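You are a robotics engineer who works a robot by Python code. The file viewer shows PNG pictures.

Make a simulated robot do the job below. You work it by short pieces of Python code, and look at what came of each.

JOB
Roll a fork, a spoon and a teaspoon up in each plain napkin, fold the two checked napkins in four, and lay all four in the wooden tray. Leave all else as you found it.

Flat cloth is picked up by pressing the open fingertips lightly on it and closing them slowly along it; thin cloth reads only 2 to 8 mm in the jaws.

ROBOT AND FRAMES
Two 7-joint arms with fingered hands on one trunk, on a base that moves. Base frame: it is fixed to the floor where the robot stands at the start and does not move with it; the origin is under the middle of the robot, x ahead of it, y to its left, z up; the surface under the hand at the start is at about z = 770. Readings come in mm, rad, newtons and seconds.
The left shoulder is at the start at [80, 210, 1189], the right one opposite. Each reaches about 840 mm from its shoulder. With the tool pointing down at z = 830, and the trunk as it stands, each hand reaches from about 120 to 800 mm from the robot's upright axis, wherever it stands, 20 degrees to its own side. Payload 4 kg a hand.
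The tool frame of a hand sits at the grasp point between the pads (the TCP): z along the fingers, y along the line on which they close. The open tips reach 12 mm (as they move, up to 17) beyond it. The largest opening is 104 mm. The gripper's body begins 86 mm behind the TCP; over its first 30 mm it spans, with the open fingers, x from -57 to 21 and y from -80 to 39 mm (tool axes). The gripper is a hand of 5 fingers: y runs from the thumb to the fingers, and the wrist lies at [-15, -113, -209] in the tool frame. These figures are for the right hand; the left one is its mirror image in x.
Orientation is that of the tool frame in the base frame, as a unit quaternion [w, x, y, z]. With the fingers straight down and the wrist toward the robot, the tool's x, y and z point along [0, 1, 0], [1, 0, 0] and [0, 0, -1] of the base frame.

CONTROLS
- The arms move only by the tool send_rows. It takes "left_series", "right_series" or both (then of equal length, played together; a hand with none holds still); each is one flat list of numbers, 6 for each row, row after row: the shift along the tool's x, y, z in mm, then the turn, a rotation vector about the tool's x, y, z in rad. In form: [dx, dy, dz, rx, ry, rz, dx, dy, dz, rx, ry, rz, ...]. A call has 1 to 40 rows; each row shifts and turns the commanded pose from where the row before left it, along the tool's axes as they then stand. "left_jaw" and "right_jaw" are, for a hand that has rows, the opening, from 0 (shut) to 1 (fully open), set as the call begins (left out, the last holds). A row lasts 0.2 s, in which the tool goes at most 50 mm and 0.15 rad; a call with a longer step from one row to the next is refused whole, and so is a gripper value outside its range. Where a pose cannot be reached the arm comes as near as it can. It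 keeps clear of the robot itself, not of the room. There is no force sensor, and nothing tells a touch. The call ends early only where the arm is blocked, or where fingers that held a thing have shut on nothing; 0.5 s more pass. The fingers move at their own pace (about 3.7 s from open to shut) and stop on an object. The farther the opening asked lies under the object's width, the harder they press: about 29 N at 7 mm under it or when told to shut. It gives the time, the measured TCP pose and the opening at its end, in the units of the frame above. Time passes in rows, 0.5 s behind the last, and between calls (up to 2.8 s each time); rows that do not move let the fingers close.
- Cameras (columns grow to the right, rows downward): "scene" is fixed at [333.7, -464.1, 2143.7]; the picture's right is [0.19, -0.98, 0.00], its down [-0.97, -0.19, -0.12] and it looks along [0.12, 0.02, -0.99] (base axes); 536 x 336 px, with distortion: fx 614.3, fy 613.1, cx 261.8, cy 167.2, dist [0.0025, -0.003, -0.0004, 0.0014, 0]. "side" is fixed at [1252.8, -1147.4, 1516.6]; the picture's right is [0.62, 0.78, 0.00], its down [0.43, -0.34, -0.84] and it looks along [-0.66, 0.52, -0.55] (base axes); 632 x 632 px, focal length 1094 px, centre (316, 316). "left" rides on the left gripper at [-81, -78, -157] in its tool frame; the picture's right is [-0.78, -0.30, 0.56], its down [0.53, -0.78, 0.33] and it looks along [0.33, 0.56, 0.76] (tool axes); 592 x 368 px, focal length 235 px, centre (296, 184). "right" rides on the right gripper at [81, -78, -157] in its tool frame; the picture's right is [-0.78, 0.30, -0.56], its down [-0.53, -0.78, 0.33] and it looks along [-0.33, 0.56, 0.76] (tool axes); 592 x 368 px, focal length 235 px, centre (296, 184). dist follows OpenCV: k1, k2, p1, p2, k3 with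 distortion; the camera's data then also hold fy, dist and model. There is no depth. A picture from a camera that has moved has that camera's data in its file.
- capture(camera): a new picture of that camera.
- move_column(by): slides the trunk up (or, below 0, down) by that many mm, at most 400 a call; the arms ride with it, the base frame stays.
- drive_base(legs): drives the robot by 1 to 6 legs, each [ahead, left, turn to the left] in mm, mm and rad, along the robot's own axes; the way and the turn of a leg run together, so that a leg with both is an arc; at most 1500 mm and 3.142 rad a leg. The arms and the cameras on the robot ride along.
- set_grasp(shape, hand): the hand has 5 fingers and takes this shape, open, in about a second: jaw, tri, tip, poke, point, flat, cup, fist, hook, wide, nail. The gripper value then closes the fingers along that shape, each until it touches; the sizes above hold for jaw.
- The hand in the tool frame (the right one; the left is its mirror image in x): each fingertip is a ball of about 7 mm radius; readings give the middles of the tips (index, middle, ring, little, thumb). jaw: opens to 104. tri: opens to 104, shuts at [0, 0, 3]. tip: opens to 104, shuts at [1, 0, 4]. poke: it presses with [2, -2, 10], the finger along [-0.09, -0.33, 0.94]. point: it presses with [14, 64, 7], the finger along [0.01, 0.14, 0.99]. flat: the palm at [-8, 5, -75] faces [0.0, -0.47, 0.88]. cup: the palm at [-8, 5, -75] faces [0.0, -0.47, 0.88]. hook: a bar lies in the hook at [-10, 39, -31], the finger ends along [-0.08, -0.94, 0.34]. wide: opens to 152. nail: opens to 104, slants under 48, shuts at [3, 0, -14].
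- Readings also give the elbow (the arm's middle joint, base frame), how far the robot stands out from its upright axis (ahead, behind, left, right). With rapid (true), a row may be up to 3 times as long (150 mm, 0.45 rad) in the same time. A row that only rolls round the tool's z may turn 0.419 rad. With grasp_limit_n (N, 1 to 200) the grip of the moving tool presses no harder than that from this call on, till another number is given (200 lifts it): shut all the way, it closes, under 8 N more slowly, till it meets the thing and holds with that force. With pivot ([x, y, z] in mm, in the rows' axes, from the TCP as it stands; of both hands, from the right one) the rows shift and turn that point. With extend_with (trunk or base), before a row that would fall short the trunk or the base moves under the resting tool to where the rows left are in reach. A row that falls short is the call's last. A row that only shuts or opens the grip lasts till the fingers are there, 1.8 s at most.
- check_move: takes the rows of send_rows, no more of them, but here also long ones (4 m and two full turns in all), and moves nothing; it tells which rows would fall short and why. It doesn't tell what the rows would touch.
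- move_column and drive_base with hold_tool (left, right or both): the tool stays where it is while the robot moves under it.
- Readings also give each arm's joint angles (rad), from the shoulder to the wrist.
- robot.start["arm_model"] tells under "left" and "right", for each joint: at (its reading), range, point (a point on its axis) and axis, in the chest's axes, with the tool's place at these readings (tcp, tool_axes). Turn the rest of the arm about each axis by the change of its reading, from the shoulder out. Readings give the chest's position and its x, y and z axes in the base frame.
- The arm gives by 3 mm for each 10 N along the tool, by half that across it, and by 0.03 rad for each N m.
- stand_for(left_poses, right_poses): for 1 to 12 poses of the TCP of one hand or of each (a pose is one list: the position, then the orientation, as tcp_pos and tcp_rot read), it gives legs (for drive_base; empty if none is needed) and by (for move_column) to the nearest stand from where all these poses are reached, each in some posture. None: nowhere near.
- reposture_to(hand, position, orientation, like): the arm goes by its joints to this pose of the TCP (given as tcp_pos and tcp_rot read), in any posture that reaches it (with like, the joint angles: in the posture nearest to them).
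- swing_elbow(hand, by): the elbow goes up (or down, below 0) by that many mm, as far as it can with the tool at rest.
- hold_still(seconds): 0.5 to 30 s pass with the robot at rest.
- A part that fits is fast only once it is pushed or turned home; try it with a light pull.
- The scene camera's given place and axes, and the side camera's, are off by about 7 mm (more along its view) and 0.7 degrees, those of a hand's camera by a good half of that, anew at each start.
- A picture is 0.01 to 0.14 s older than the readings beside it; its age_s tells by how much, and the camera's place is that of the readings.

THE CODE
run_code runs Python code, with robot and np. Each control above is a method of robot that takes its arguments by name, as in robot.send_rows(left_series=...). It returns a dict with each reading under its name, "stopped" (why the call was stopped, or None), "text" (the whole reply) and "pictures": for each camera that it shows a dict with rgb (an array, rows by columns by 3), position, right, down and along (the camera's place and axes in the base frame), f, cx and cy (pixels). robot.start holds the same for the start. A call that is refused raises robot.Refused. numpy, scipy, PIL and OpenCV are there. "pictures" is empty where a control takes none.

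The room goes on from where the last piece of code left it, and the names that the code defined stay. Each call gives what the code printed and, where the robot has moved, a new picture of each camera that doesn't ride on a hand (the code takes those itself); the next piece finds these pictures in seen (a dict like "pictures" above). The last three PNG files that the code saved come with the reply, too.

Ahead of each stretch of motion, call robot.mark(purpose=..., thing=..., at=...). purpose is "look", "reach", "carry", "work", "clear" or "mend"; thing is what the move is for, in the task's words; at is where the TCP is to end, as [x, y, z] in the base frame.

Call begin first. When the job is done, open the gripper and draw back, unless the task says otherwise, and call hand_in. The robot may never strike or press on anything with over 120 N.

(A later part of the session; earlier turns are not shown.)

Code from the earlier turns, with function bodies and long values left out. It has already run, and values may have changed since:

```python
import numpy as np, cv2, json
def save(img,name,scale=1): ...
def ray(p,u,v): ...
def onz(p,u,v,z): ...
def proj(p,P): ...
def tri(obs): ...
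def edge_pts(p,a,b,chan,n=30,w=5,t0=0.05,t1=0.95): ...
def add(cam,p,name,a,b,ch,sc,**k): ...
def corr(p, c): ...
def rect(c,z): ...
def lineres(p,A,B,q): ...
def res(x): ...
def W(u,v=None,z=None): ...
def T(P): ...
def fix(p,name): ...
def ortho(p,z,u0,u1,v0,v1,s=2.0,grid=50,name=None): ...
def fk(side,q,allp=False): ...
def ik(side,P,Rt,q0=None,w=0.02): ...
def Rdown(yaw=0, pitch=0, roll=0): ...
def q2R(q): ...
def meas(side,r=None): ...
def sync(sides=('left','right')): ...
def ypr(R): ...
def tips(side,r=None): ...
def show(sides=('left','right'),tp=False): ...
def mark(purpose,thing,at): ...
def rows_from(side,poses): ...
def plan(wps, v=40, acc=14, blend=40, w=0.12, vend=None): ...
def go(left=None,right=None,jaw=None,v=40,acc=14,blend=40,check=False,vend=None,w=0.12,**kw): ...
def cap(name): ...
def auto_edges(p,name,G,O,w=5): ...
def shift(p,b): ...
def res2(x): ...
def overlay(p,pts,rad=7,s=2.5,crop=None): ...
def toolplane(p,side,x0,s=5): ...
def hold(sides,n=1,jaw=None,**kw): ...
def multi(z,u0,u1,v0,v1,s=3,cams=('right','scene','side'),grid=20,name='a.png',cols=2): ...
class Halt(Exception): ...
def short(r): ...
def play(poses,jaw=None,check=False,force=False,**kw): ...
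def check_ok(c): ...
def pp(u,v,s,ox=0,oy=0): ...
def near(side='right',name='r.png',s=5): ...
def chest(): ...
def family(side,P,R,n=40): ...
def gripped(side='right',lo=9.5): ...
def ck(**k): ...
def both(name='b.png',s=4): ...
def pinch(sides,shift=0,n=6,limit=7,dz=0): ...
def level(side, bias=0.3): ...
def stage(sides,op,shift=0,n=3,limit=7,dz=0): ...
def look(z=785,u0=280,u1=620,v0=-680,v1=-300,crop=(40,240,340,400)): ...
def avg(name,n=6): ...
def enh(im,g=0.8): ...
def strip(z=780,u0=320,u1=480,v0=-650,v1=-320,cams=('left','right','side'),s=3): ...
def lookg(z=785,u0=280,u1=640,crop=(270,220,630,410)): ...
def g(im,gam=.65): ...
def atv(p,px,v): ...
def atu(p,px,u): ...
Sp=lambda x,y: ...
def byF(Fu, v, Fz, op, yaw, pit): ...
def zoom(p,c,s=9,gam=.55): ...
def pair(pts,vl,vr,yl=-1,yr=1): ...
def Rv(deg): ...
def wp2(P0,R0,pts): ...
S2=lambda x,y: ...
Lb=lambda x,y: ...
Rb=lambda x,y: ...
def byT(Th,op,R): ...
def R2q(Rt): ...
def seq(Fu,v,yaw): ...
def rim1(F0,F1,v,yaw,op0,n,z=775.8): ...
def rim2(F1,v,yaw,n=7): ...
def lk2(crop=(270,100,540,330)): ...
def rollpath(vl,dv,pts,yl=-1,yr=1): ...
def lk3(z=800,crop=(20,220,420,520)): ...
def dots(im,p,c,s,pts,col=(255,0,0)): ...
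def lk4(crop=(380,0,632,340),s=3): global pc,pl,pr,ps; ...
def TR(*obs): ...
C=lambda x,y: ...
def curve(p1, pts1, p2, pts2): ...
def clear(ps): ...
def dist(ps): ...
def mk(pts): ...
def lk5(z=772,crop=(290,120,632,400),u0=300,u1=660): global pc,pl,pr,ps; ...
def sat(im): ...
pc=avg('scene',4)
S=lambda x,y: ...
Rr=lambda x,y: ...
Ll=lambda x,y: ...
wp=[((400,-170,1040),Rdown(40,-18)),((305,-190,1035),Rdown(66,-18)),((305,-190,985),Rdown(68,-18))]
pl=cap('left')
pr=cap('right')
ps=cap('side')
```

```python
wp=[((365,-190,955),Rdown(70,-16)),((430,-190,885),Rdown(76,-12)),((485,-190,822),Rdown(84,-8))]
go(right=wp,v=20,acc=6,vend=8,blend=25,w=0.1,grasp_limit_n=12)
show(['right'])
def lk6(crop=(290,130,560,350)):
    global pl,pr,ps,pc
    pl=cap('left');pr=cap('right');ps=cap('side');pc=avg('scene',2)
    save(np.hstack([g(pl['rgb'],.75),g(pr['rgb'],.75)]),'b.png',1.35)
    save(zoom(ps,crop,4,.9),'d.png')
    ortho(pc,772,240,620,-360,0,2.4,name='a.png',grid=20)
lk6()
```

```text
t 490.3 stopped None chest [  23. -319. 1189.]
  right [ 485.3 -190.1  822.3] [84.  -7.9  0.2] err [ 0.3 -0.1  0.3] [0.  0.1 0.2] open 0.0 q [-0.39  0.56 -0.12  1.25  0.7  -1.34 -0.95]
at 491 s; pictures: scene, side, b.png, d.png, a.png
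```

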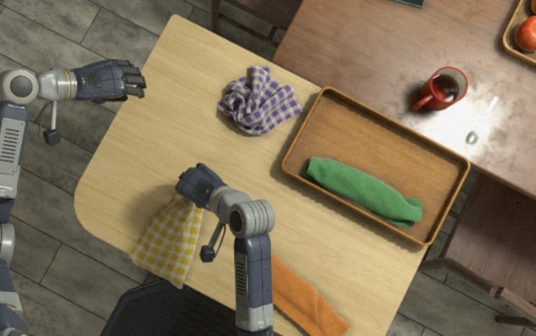

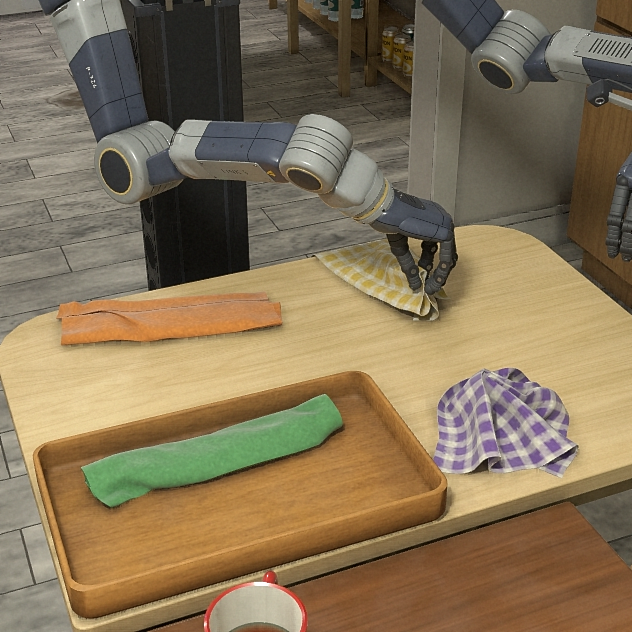

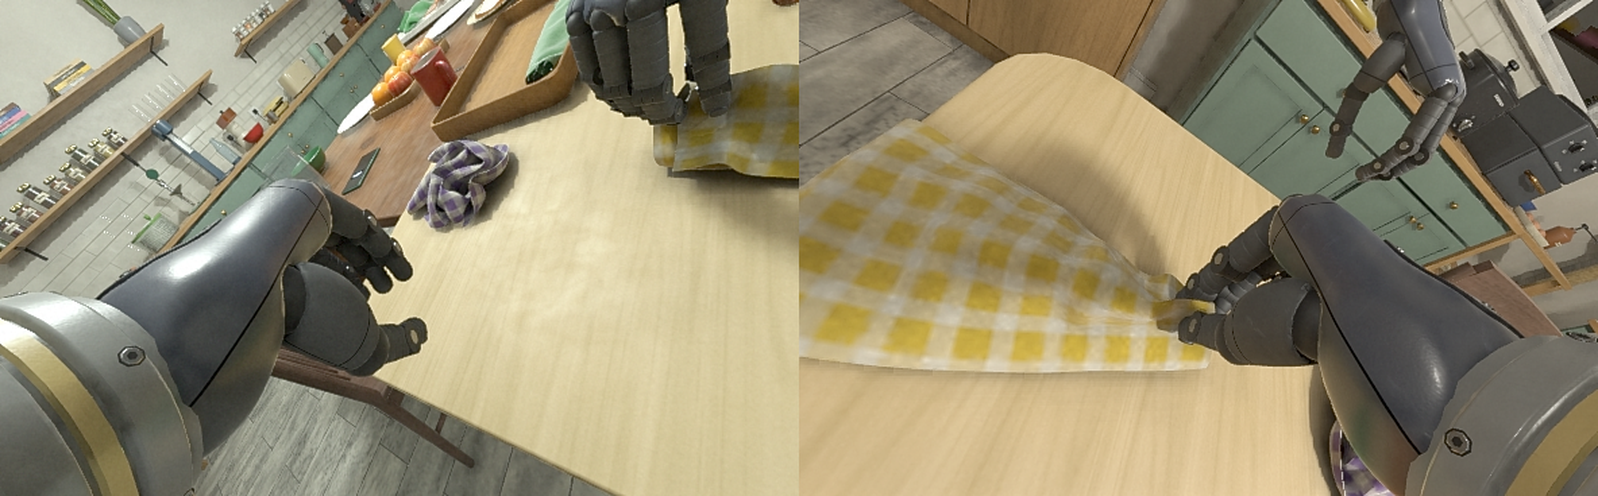

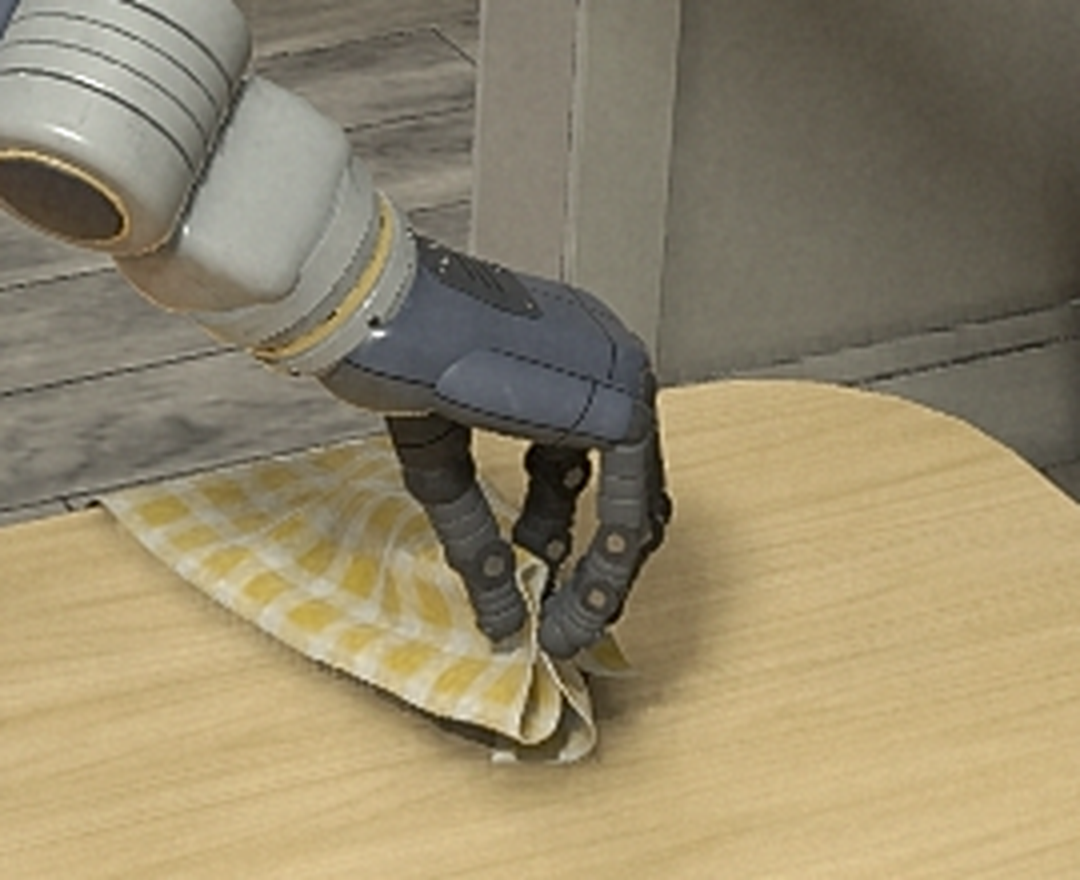

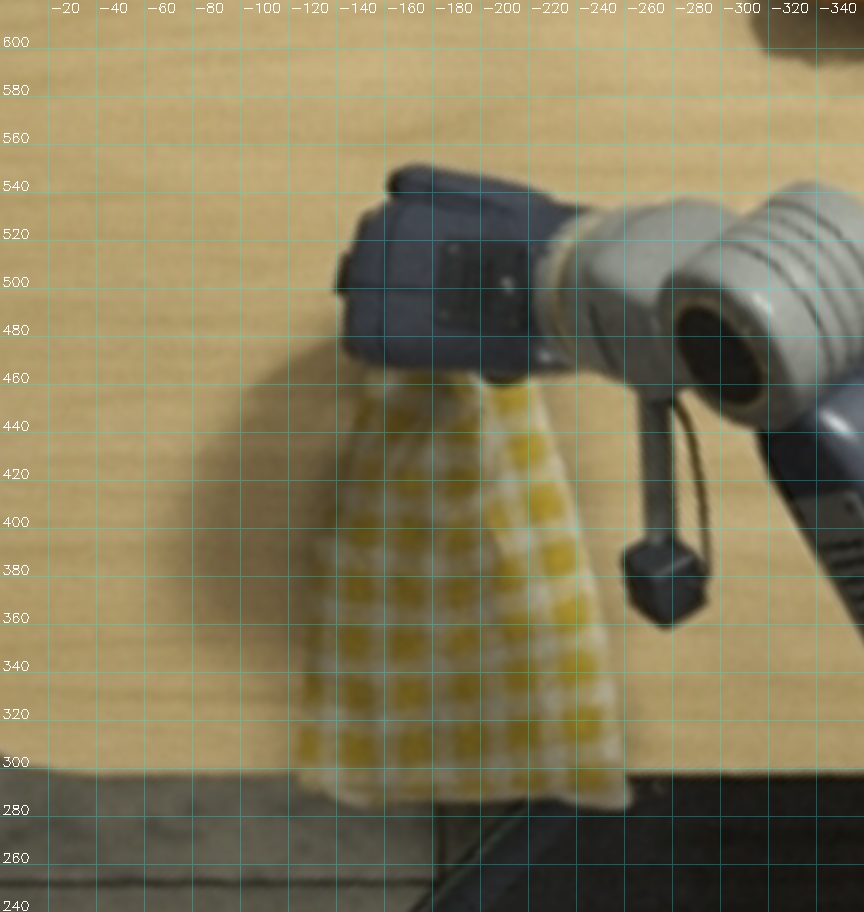

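```python
go(right=[((524,-190,800),Rdown(88,-4))],v=12,acc=5,vend=4,grasp_limit_n=12)
show(['right']);lk6()
```

```text
t 492.5 stopped None chest [  24. -319. 1189.]
  right [ 524.4 -190.1  800.4] [87.8 -3.8  0.2] err [ 0.4 -0.1  0.4] [-0.2  0.2  0.2] open 0.0 q [-0.38  0.72 -0.13  0.96  0.71 -1.31 -1.08]
at 492 s; pictures: scene, side, b.png, d.png, a.png
```

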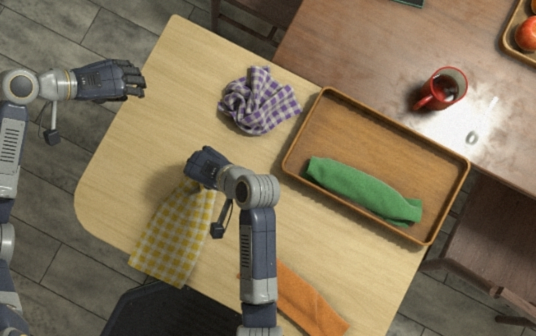

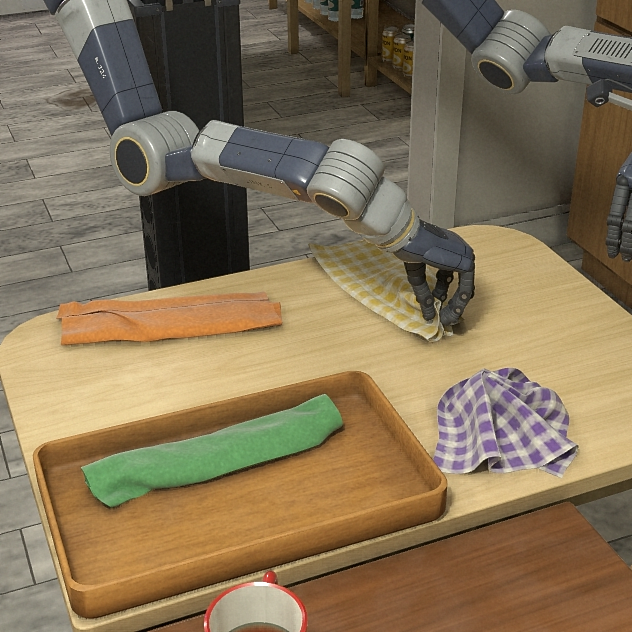

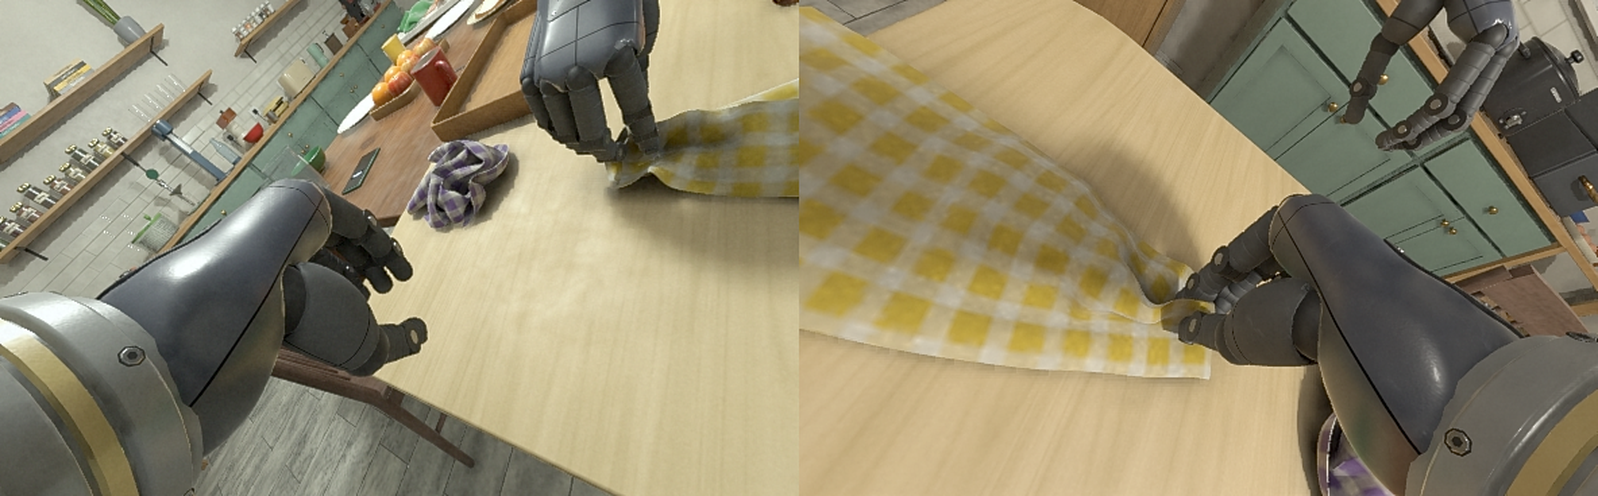

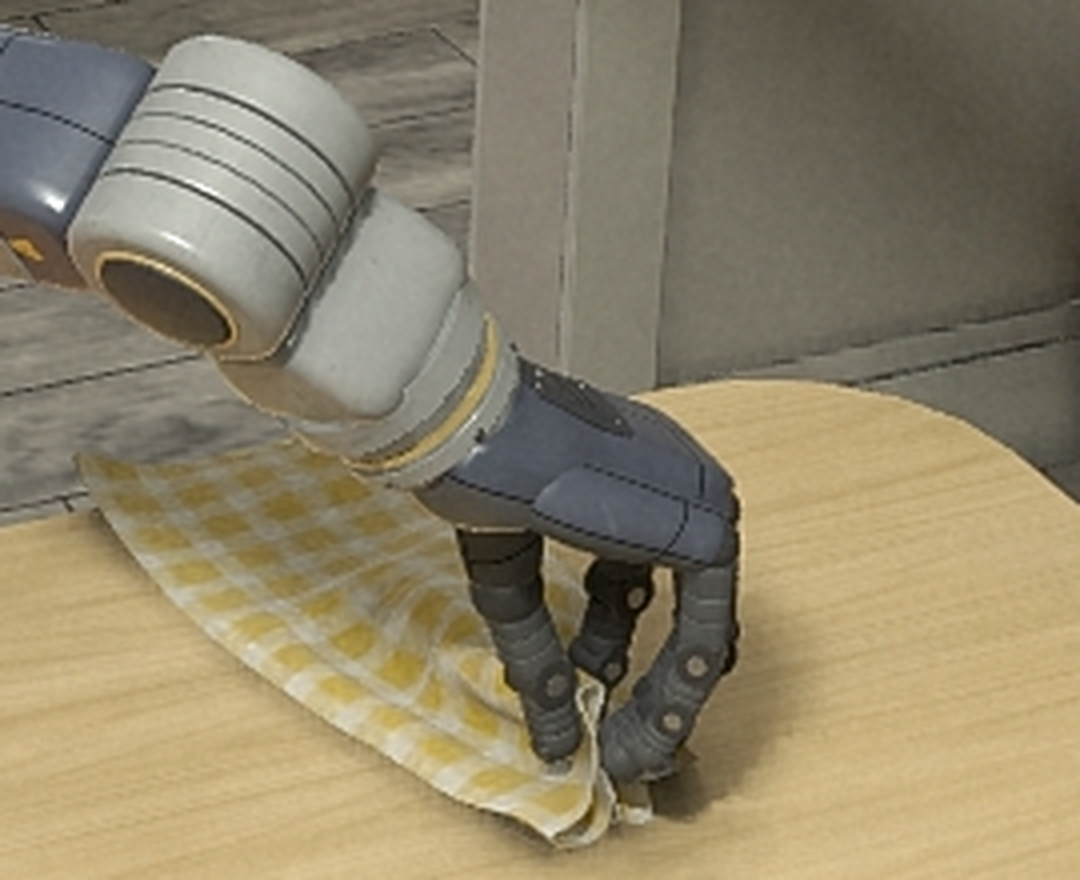

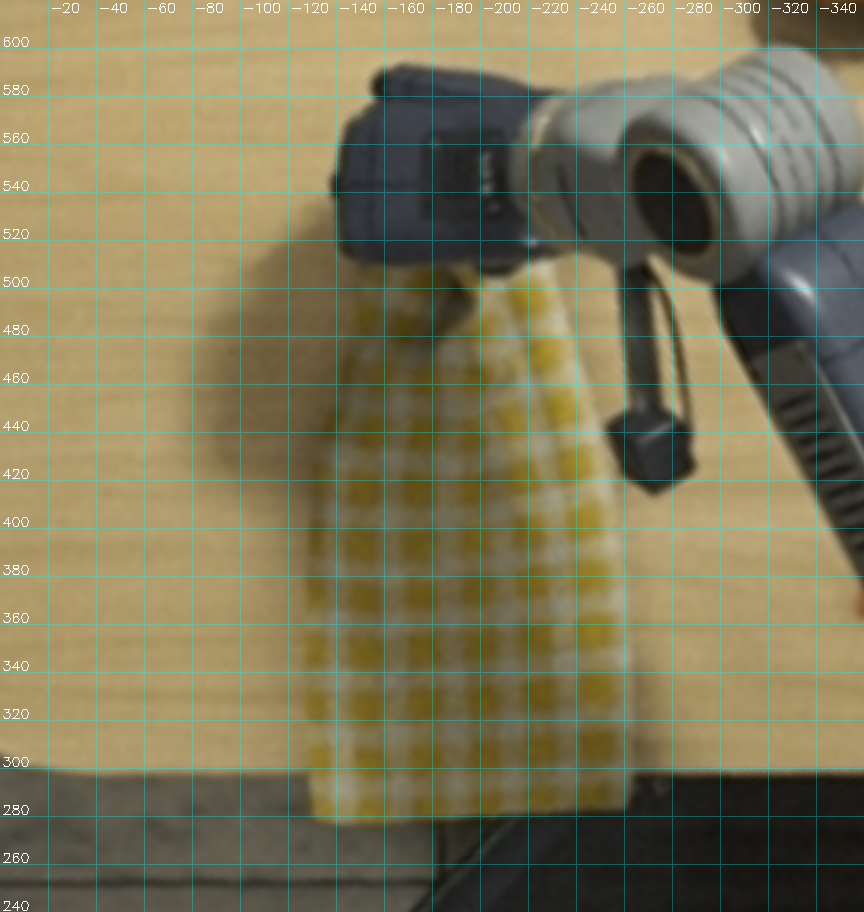

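```python
mark('clear','yellow checked napkin',(524,-190,850))
hold(['right'],1,jaw={'right':42})
mark('reach','yellow checked napkin',(285,-195,800))
p0=byF(312,-195,812,42,0,-17)
go(right=[((524,-190,855),Rdown(84,-6)),((400,-195,860),Rdown(40,-12)),p0],v=40,acc=10,vend=8,blend=30,w=0.14)
show(['right'],True);lk6()
```

```text
t 497.3 stopped None chest [  22. -319. 1189.]
  right [ 283.9 -195.1  808.6] [  0. -17.   0.] err [-0.2 -0.1  1. ] [0. 0. 0.] open 39.8 q [-1.1   0.19 -0.49  1.62 -0.87 -1.74  1.42]
    tool tips [[6.3, 28.0, 4.9], [-10.7, 27.5, 3.9], [-27.7, 29.2, -0.1], [-41.7, 30.3, -11.9], [-0.3, -29.0, 2.9]]
    tips [[312.1, -188.8, 812.1], [311.3, -205.8, 812.9], [311.8, -222.8, 817.2], [309.4, -236.8, 828.8], [257.0, -195.4, 797.3]]
at 497 s; pictures: scene, side, b.png, d.png, a.png
```

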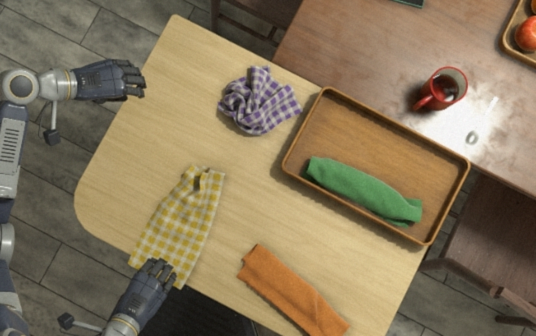

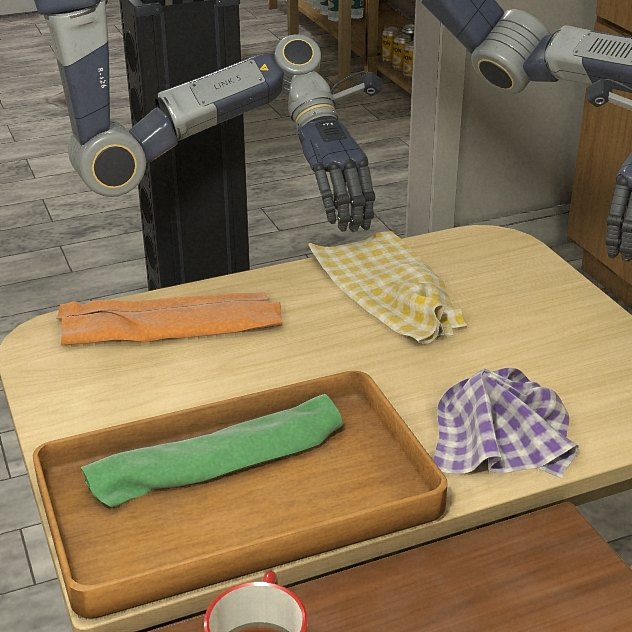

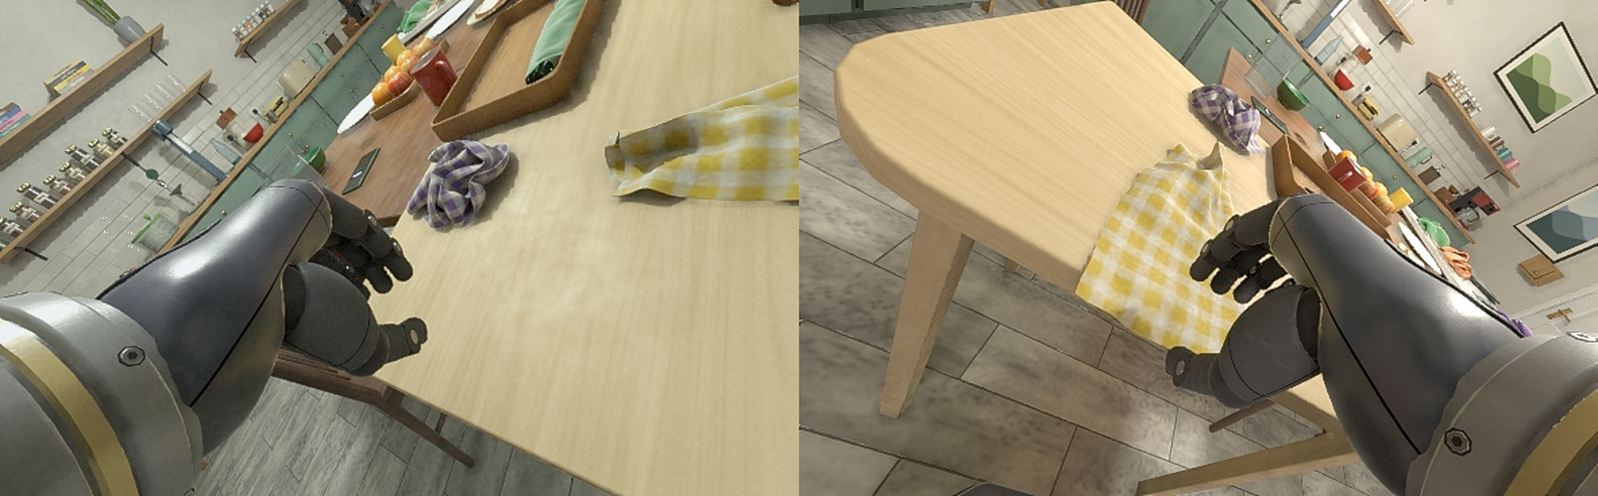

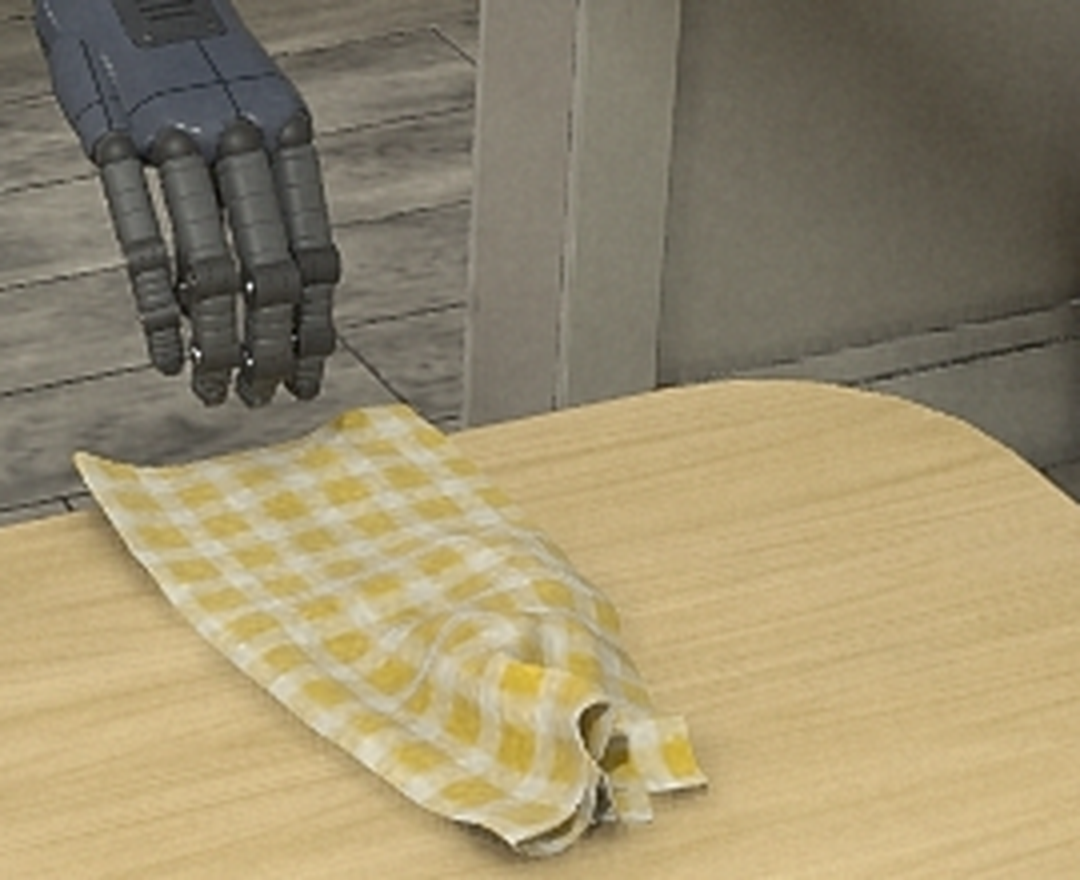

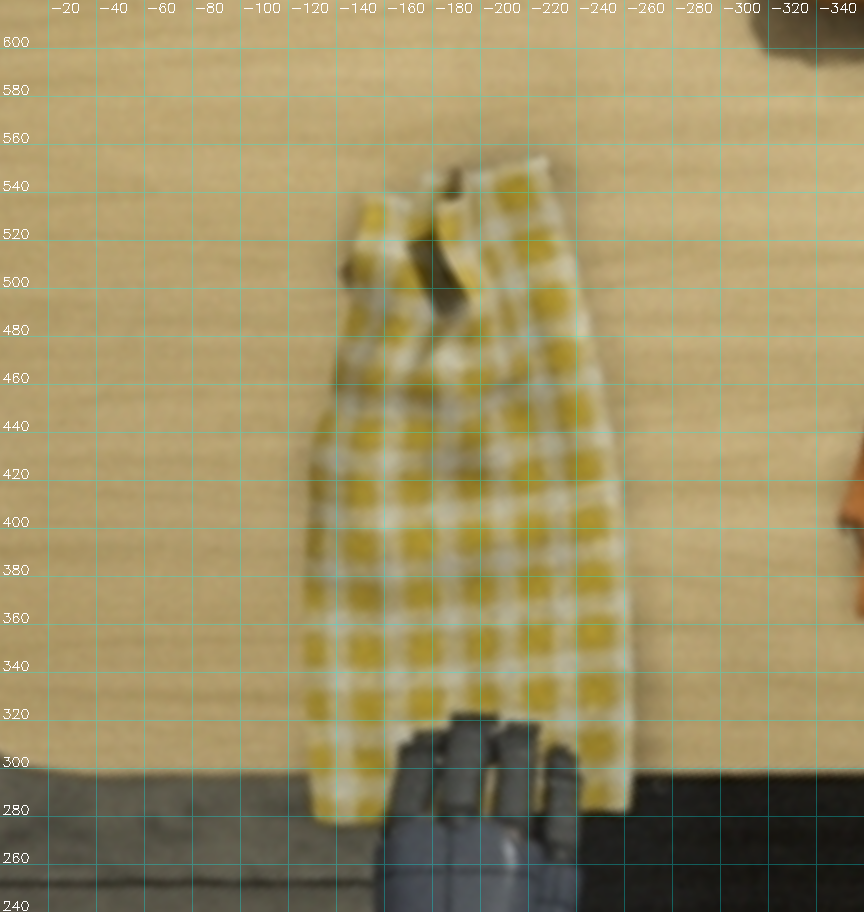

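```python
pr=avg('right',5)
save(zoom(pr,(185,160,335,290),7,.85),'b.png')
for px in [(1076/1.35-592,292/1.35),(1120/1.35-592,322/1.35),(1165/1.35-592,347/1.35)]:
    print(T(onz(pr,*px,775)).round(1))
```

```text
[ 279.2 -131.1  775. ]
[ 275.6 -162.2  775. ]
[ 275.1 -195.8  775. ]
at 497 s; pictures: b.png
```

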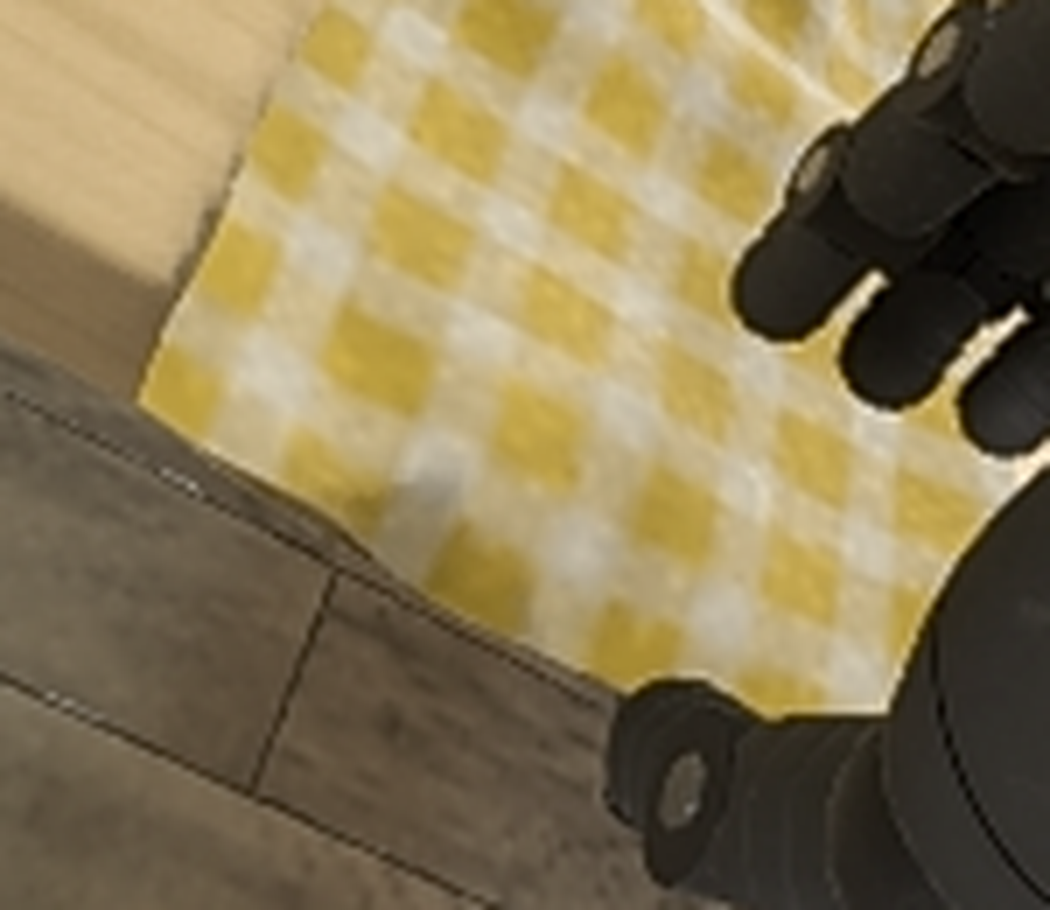

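```python
v=-195
go(right=[byF(312,v,777.8,40,0,-17.5)],v=14,acc=8,vend=4)
play({'right':rim1(312,311,v,0,40,5,z=777.3)},jaw={'right':17},grasp_limit_n=10)
show(['right'],True)
pr=cap('right');a=zoom(pr,(185,160,345,290),5,.8)
play({'right':[(P+np.array([0,0,1.2]),R) for P,R in rim2(311,v,0)]},jaw={'right':0},grasp_limit_n=7)
show(['right'],True)
pr=cap('right');ps=cap('side')
save(np.hstack([a,zoom(pr,(185,160,345,290),5,.8)]),'b.png')
save(zoom(ps,(290,180,500,350),5,.9),'d.png')
```

```text
t 500.4 stopped None chest [  22. -319. 1189.]
  right [ 294.3 -195.   775.2] [  0.3 -28.5   0.3] err [-1.2  0.   1.8] [ 0.3 -0.1  0.3] open 15.8 q [-1.12  0.14 -0.54  1.43 -1.07 -1.64  1.62]
    tool tips [[6.4, 10.3, 1.7], [-11.1, 14.7, 3.3], [-27.6, 11.1, -0.5], [-42.3, 13.3, -11.6], [1.8, -7.5, 0.1]]
    tips [[304.1, -188.5, 778.6], [308.8, -206.0, 779.3], [304.0, -222.5, 780.8], [300.7, -237.3, 791.6], [287.7, -193.2, 771.5]]
t 502.9 stopped None chest [  22. -319. 1189.]
  right [ 300.7 -195.7  784.4] [-0.  -2.4 -0.1] err [ 0.4 -0.7  0.3] [-0.   0.  -0.1] open 7.0 q [-1.    0.22 -0.39  1.62 -0.6  -1.68  1.29]
    tool tips [[6.1, 7.9, 3.6], [-10.6, 10.1, 3.1], [-28.3, 5.8, 0.0], [-42.6, 7.5, -12.3], [-0.1, -6.3, 0.2]]
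    tips [[308.8, -189.6, 781.1], [310.9, -206.3, 781.7], [306.5, -224.0, 784.7], [307.7, -238.3, 797.1], [294.4, -195.8, 783.9]]
at 503 s; pictures: scene, side, b.png, d.png
```

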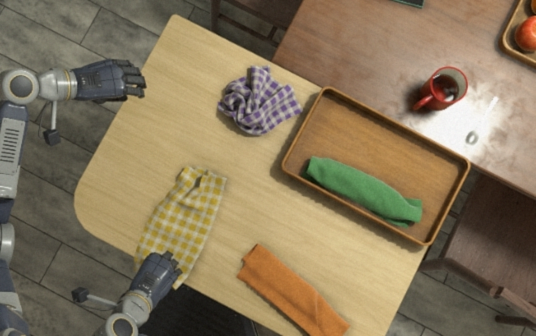

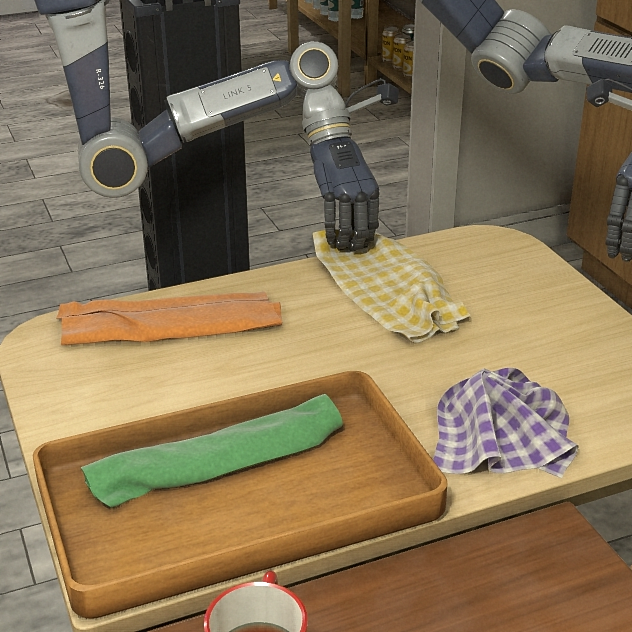

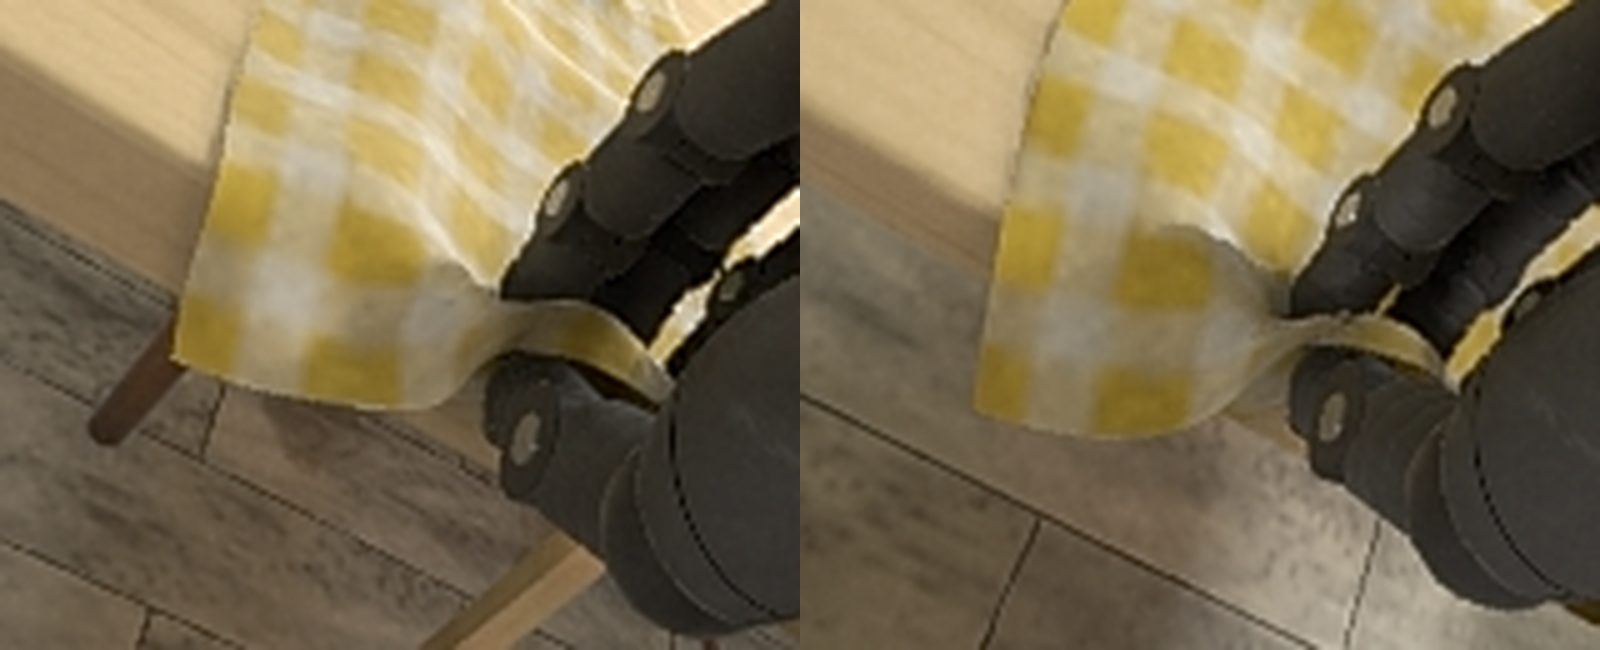

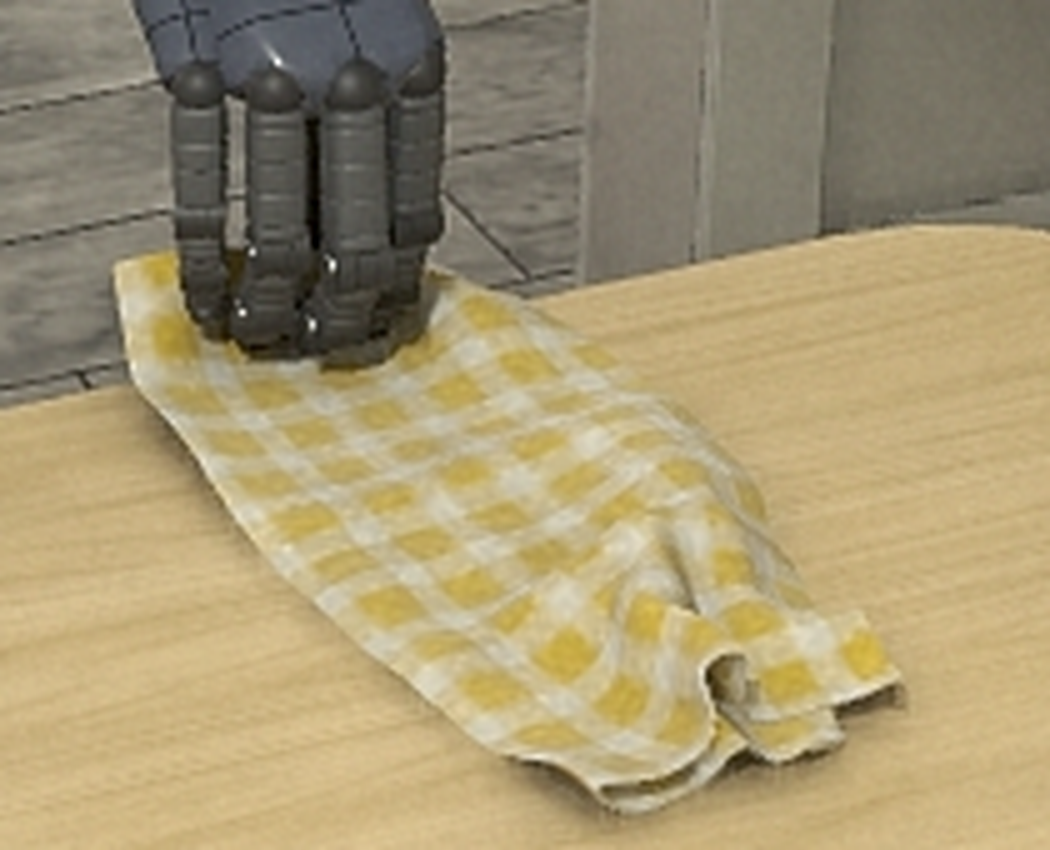

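```python
hold(['right'],1,jaw={'right':0},grasp_limit_n=12)
mark('carry','yellow checked napkin',(470,-200,1050))
go(right=[((303,-195,800),Rdown(0,-4)),((335,-195,870),Rdown(0,-12))],v=22,acc=5,vend=15,blend=10,grasp_limit_n=12)
show(['right'],True)
pl=cap('left');pr=cap('right');ps=cap('side')
save(np.hstack([g(pl['rgb'],.75),g(pr['rgb'],.75)]),'b.png',1.35)
save(zoom(ps,(290,130,500,350),4,.9),'d.png')
```

```text
t 505.3 stopped None chest [  22. -319. 1190.]
  right [ 334.6 -195.3  870.7] [ -0.  -11.6   0. ] err [-0.4 -0.3  0.7] [0.  0.4 0. ] open 3.8 q [-1.03  0.32 -0.36  1.75 -0.74 -1.78  1.13]
    tool tips [[7.2, 8.0, 3.9], [-11.0, 6.7, 2.4], [-27.3, 3.6, 0.2], [-43.0, 5.9, -12.3], [0.6, -4.2, 1.0]]
    tips [[343.2, -188.2, 868.5], [341.6, -206.4, 869.7], [338.1, -222.7, 871.2], [337.8, -238.4, 883.9], [330.6, -194.7, 868.9]]
at 505 s; pictures: scene, side, b.png, d.png
```

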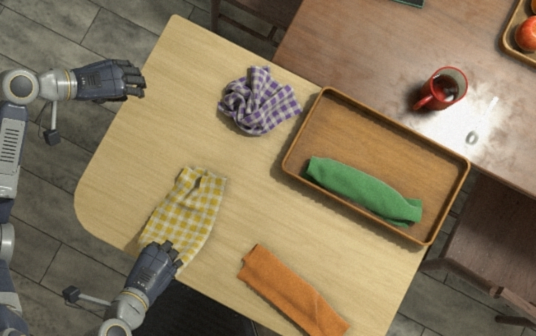

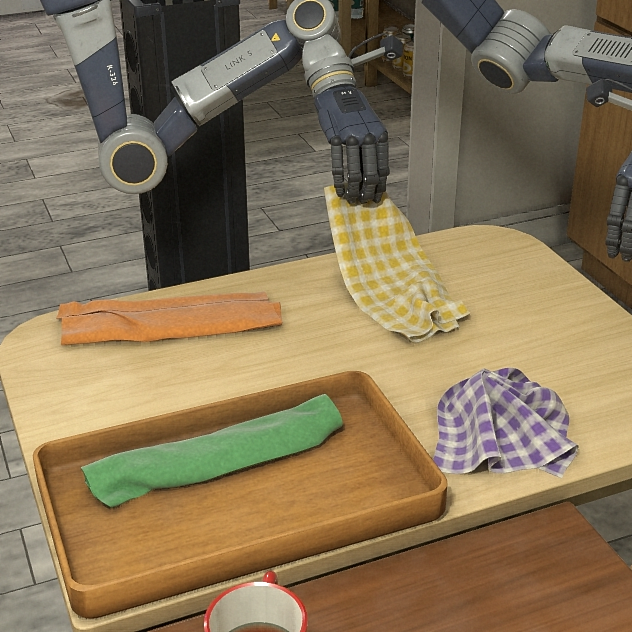

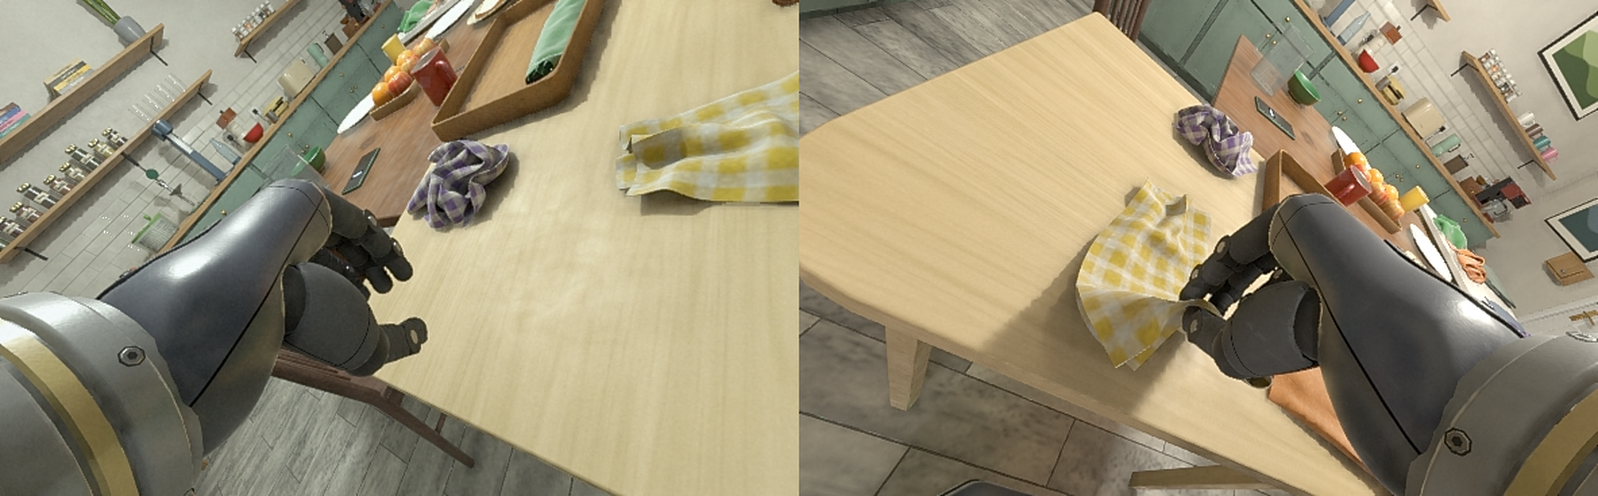

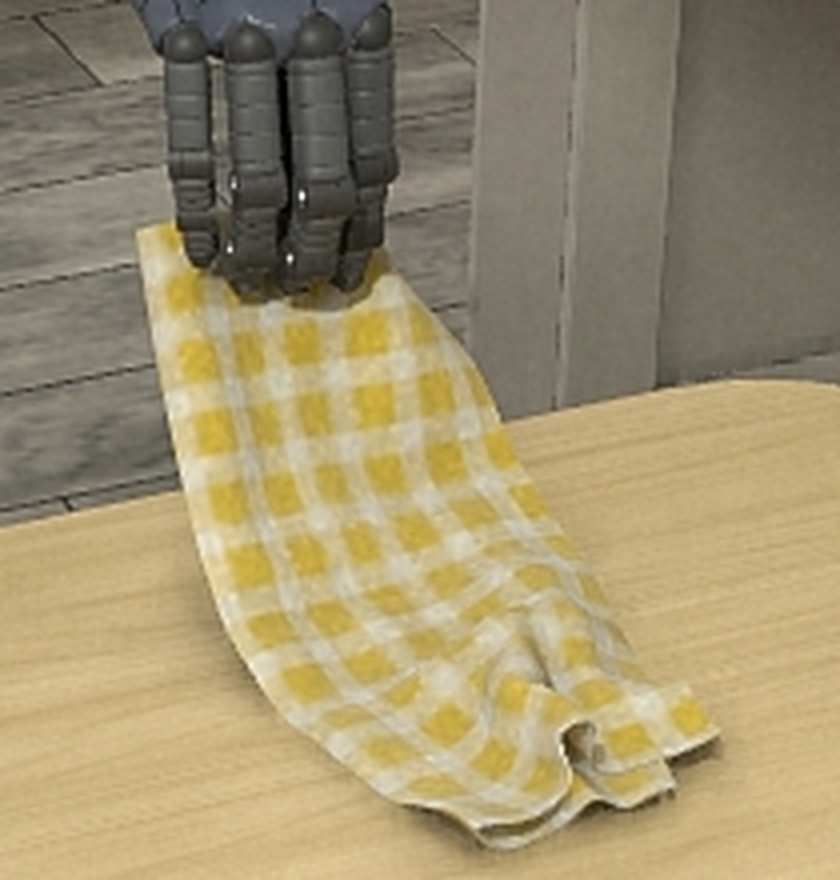

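```python
wp=[((420,-197,975),Rdown(0,-20)),((490,-215,1050),Rdown(0,-25))]
go(right=wp,v=22,acc=8,vend=4,blend=40,grasp_limit_n=12)
show(['right'])
pl=cap('left');pr=cap('right');ps=cap('side')
save(np.hstack([g(pl['rgb'],.75),g(pr['rgb'],.75)]),'b.png',1.35)
save(zoom(ps,(330,60,540,350),4,.9),'d.png')
```

```text
t 508.8 stopped None chest [  23. -319. 1190.]
  right [ 490.5 -215.2 1049.9] [  0.2 -24.9  -0.2] err [ 0.5 -0.2 -0.1] [ 0.2  0.1 -0.2] open 3.8 q [-0.78  0.73 -0.26  1.74 -0.71 -1.72  0.66]
at 510 s; pictures: scene, side, b.png, d.png
```

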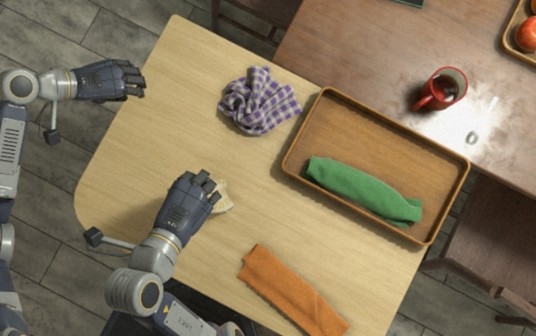

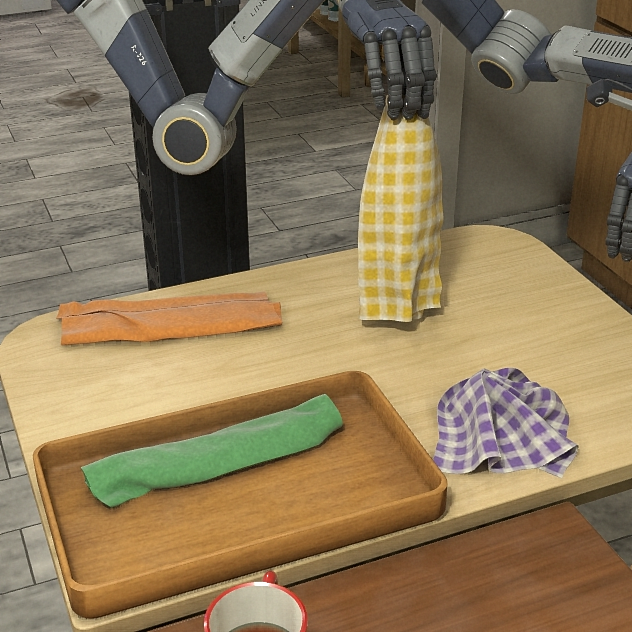

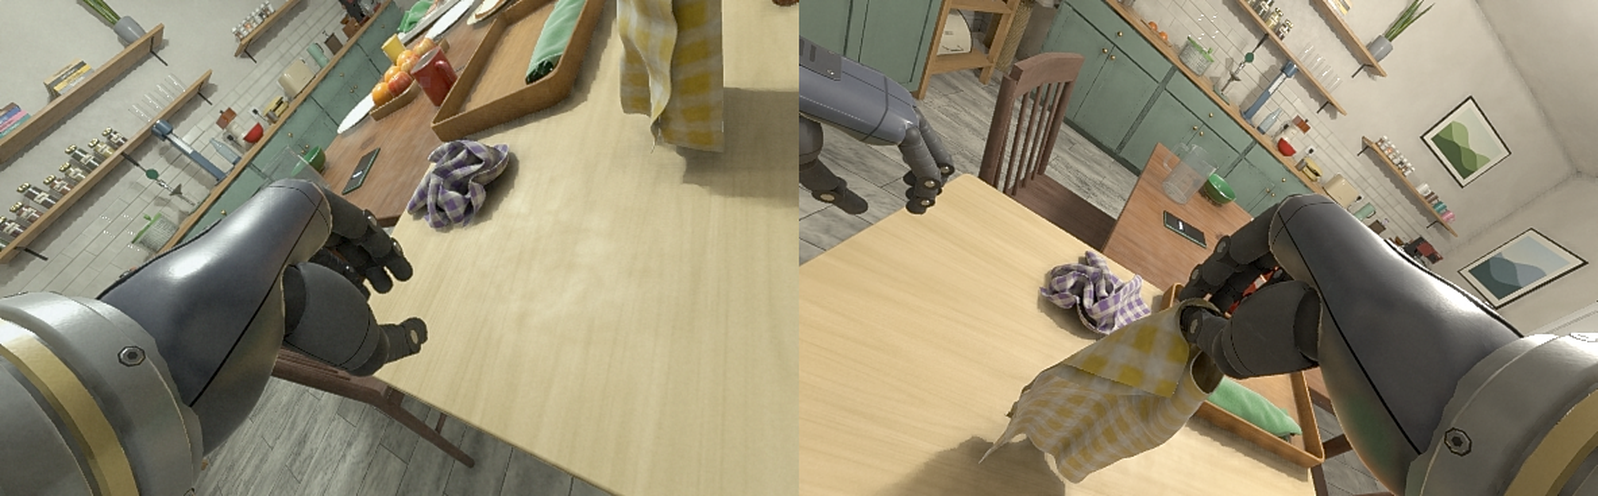

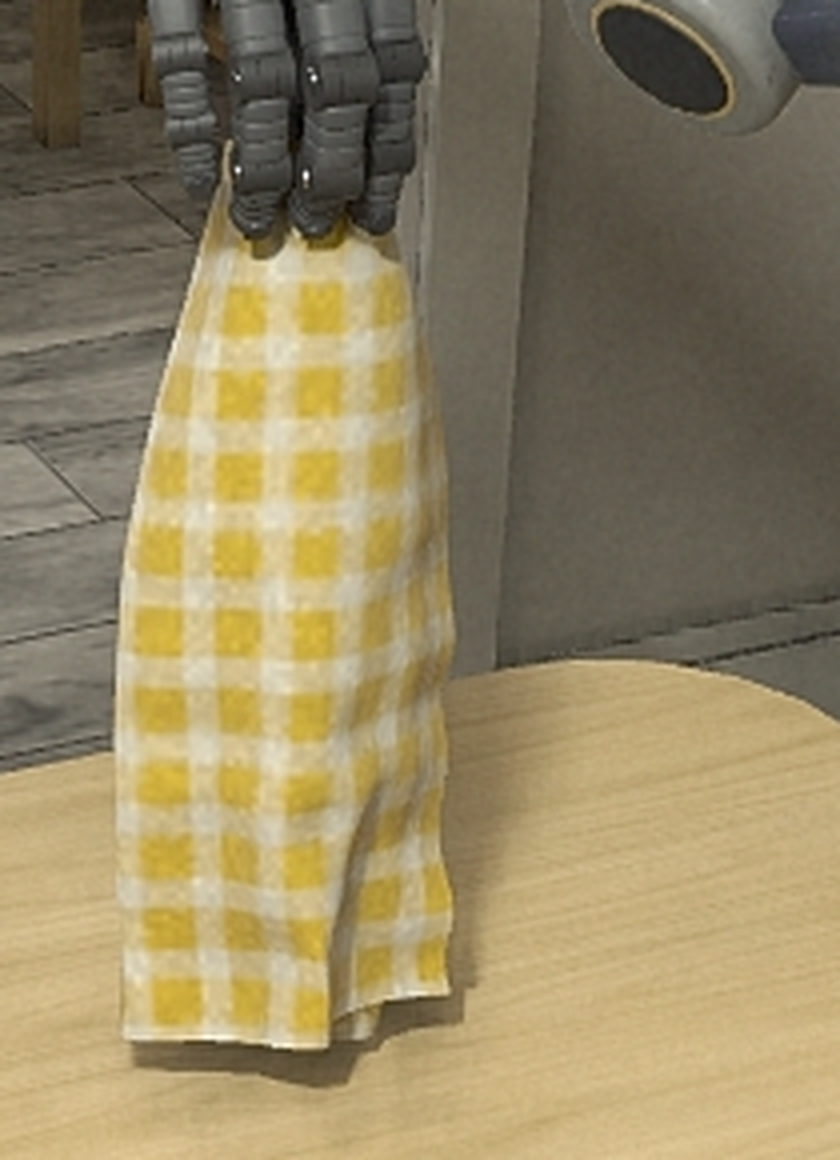

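```python
pl=avg('left',4);pr=avg('right',4);ps=avg('side',3);pc=avg('scene',4)
save(zoom(pl,(430,0,570,150),6,.75),'a.png')
save(zoom(pr,(115,195,345,368),5,.6),'b.png')
print(T(onz(pc,448,80,865)).round(0),T(onz(pc,416,106,845)).round(0),T(onz(pc,430,100,800)).round(0))
save(zoom(pc,(390,50,490,130),8,.8),'d.png')
```

```text
[ 947. -564.  865.] [ 870. -531.  845.] [ 912. -559.  800.]
at 510 s; pictures: a.png, b.png, d.png
```

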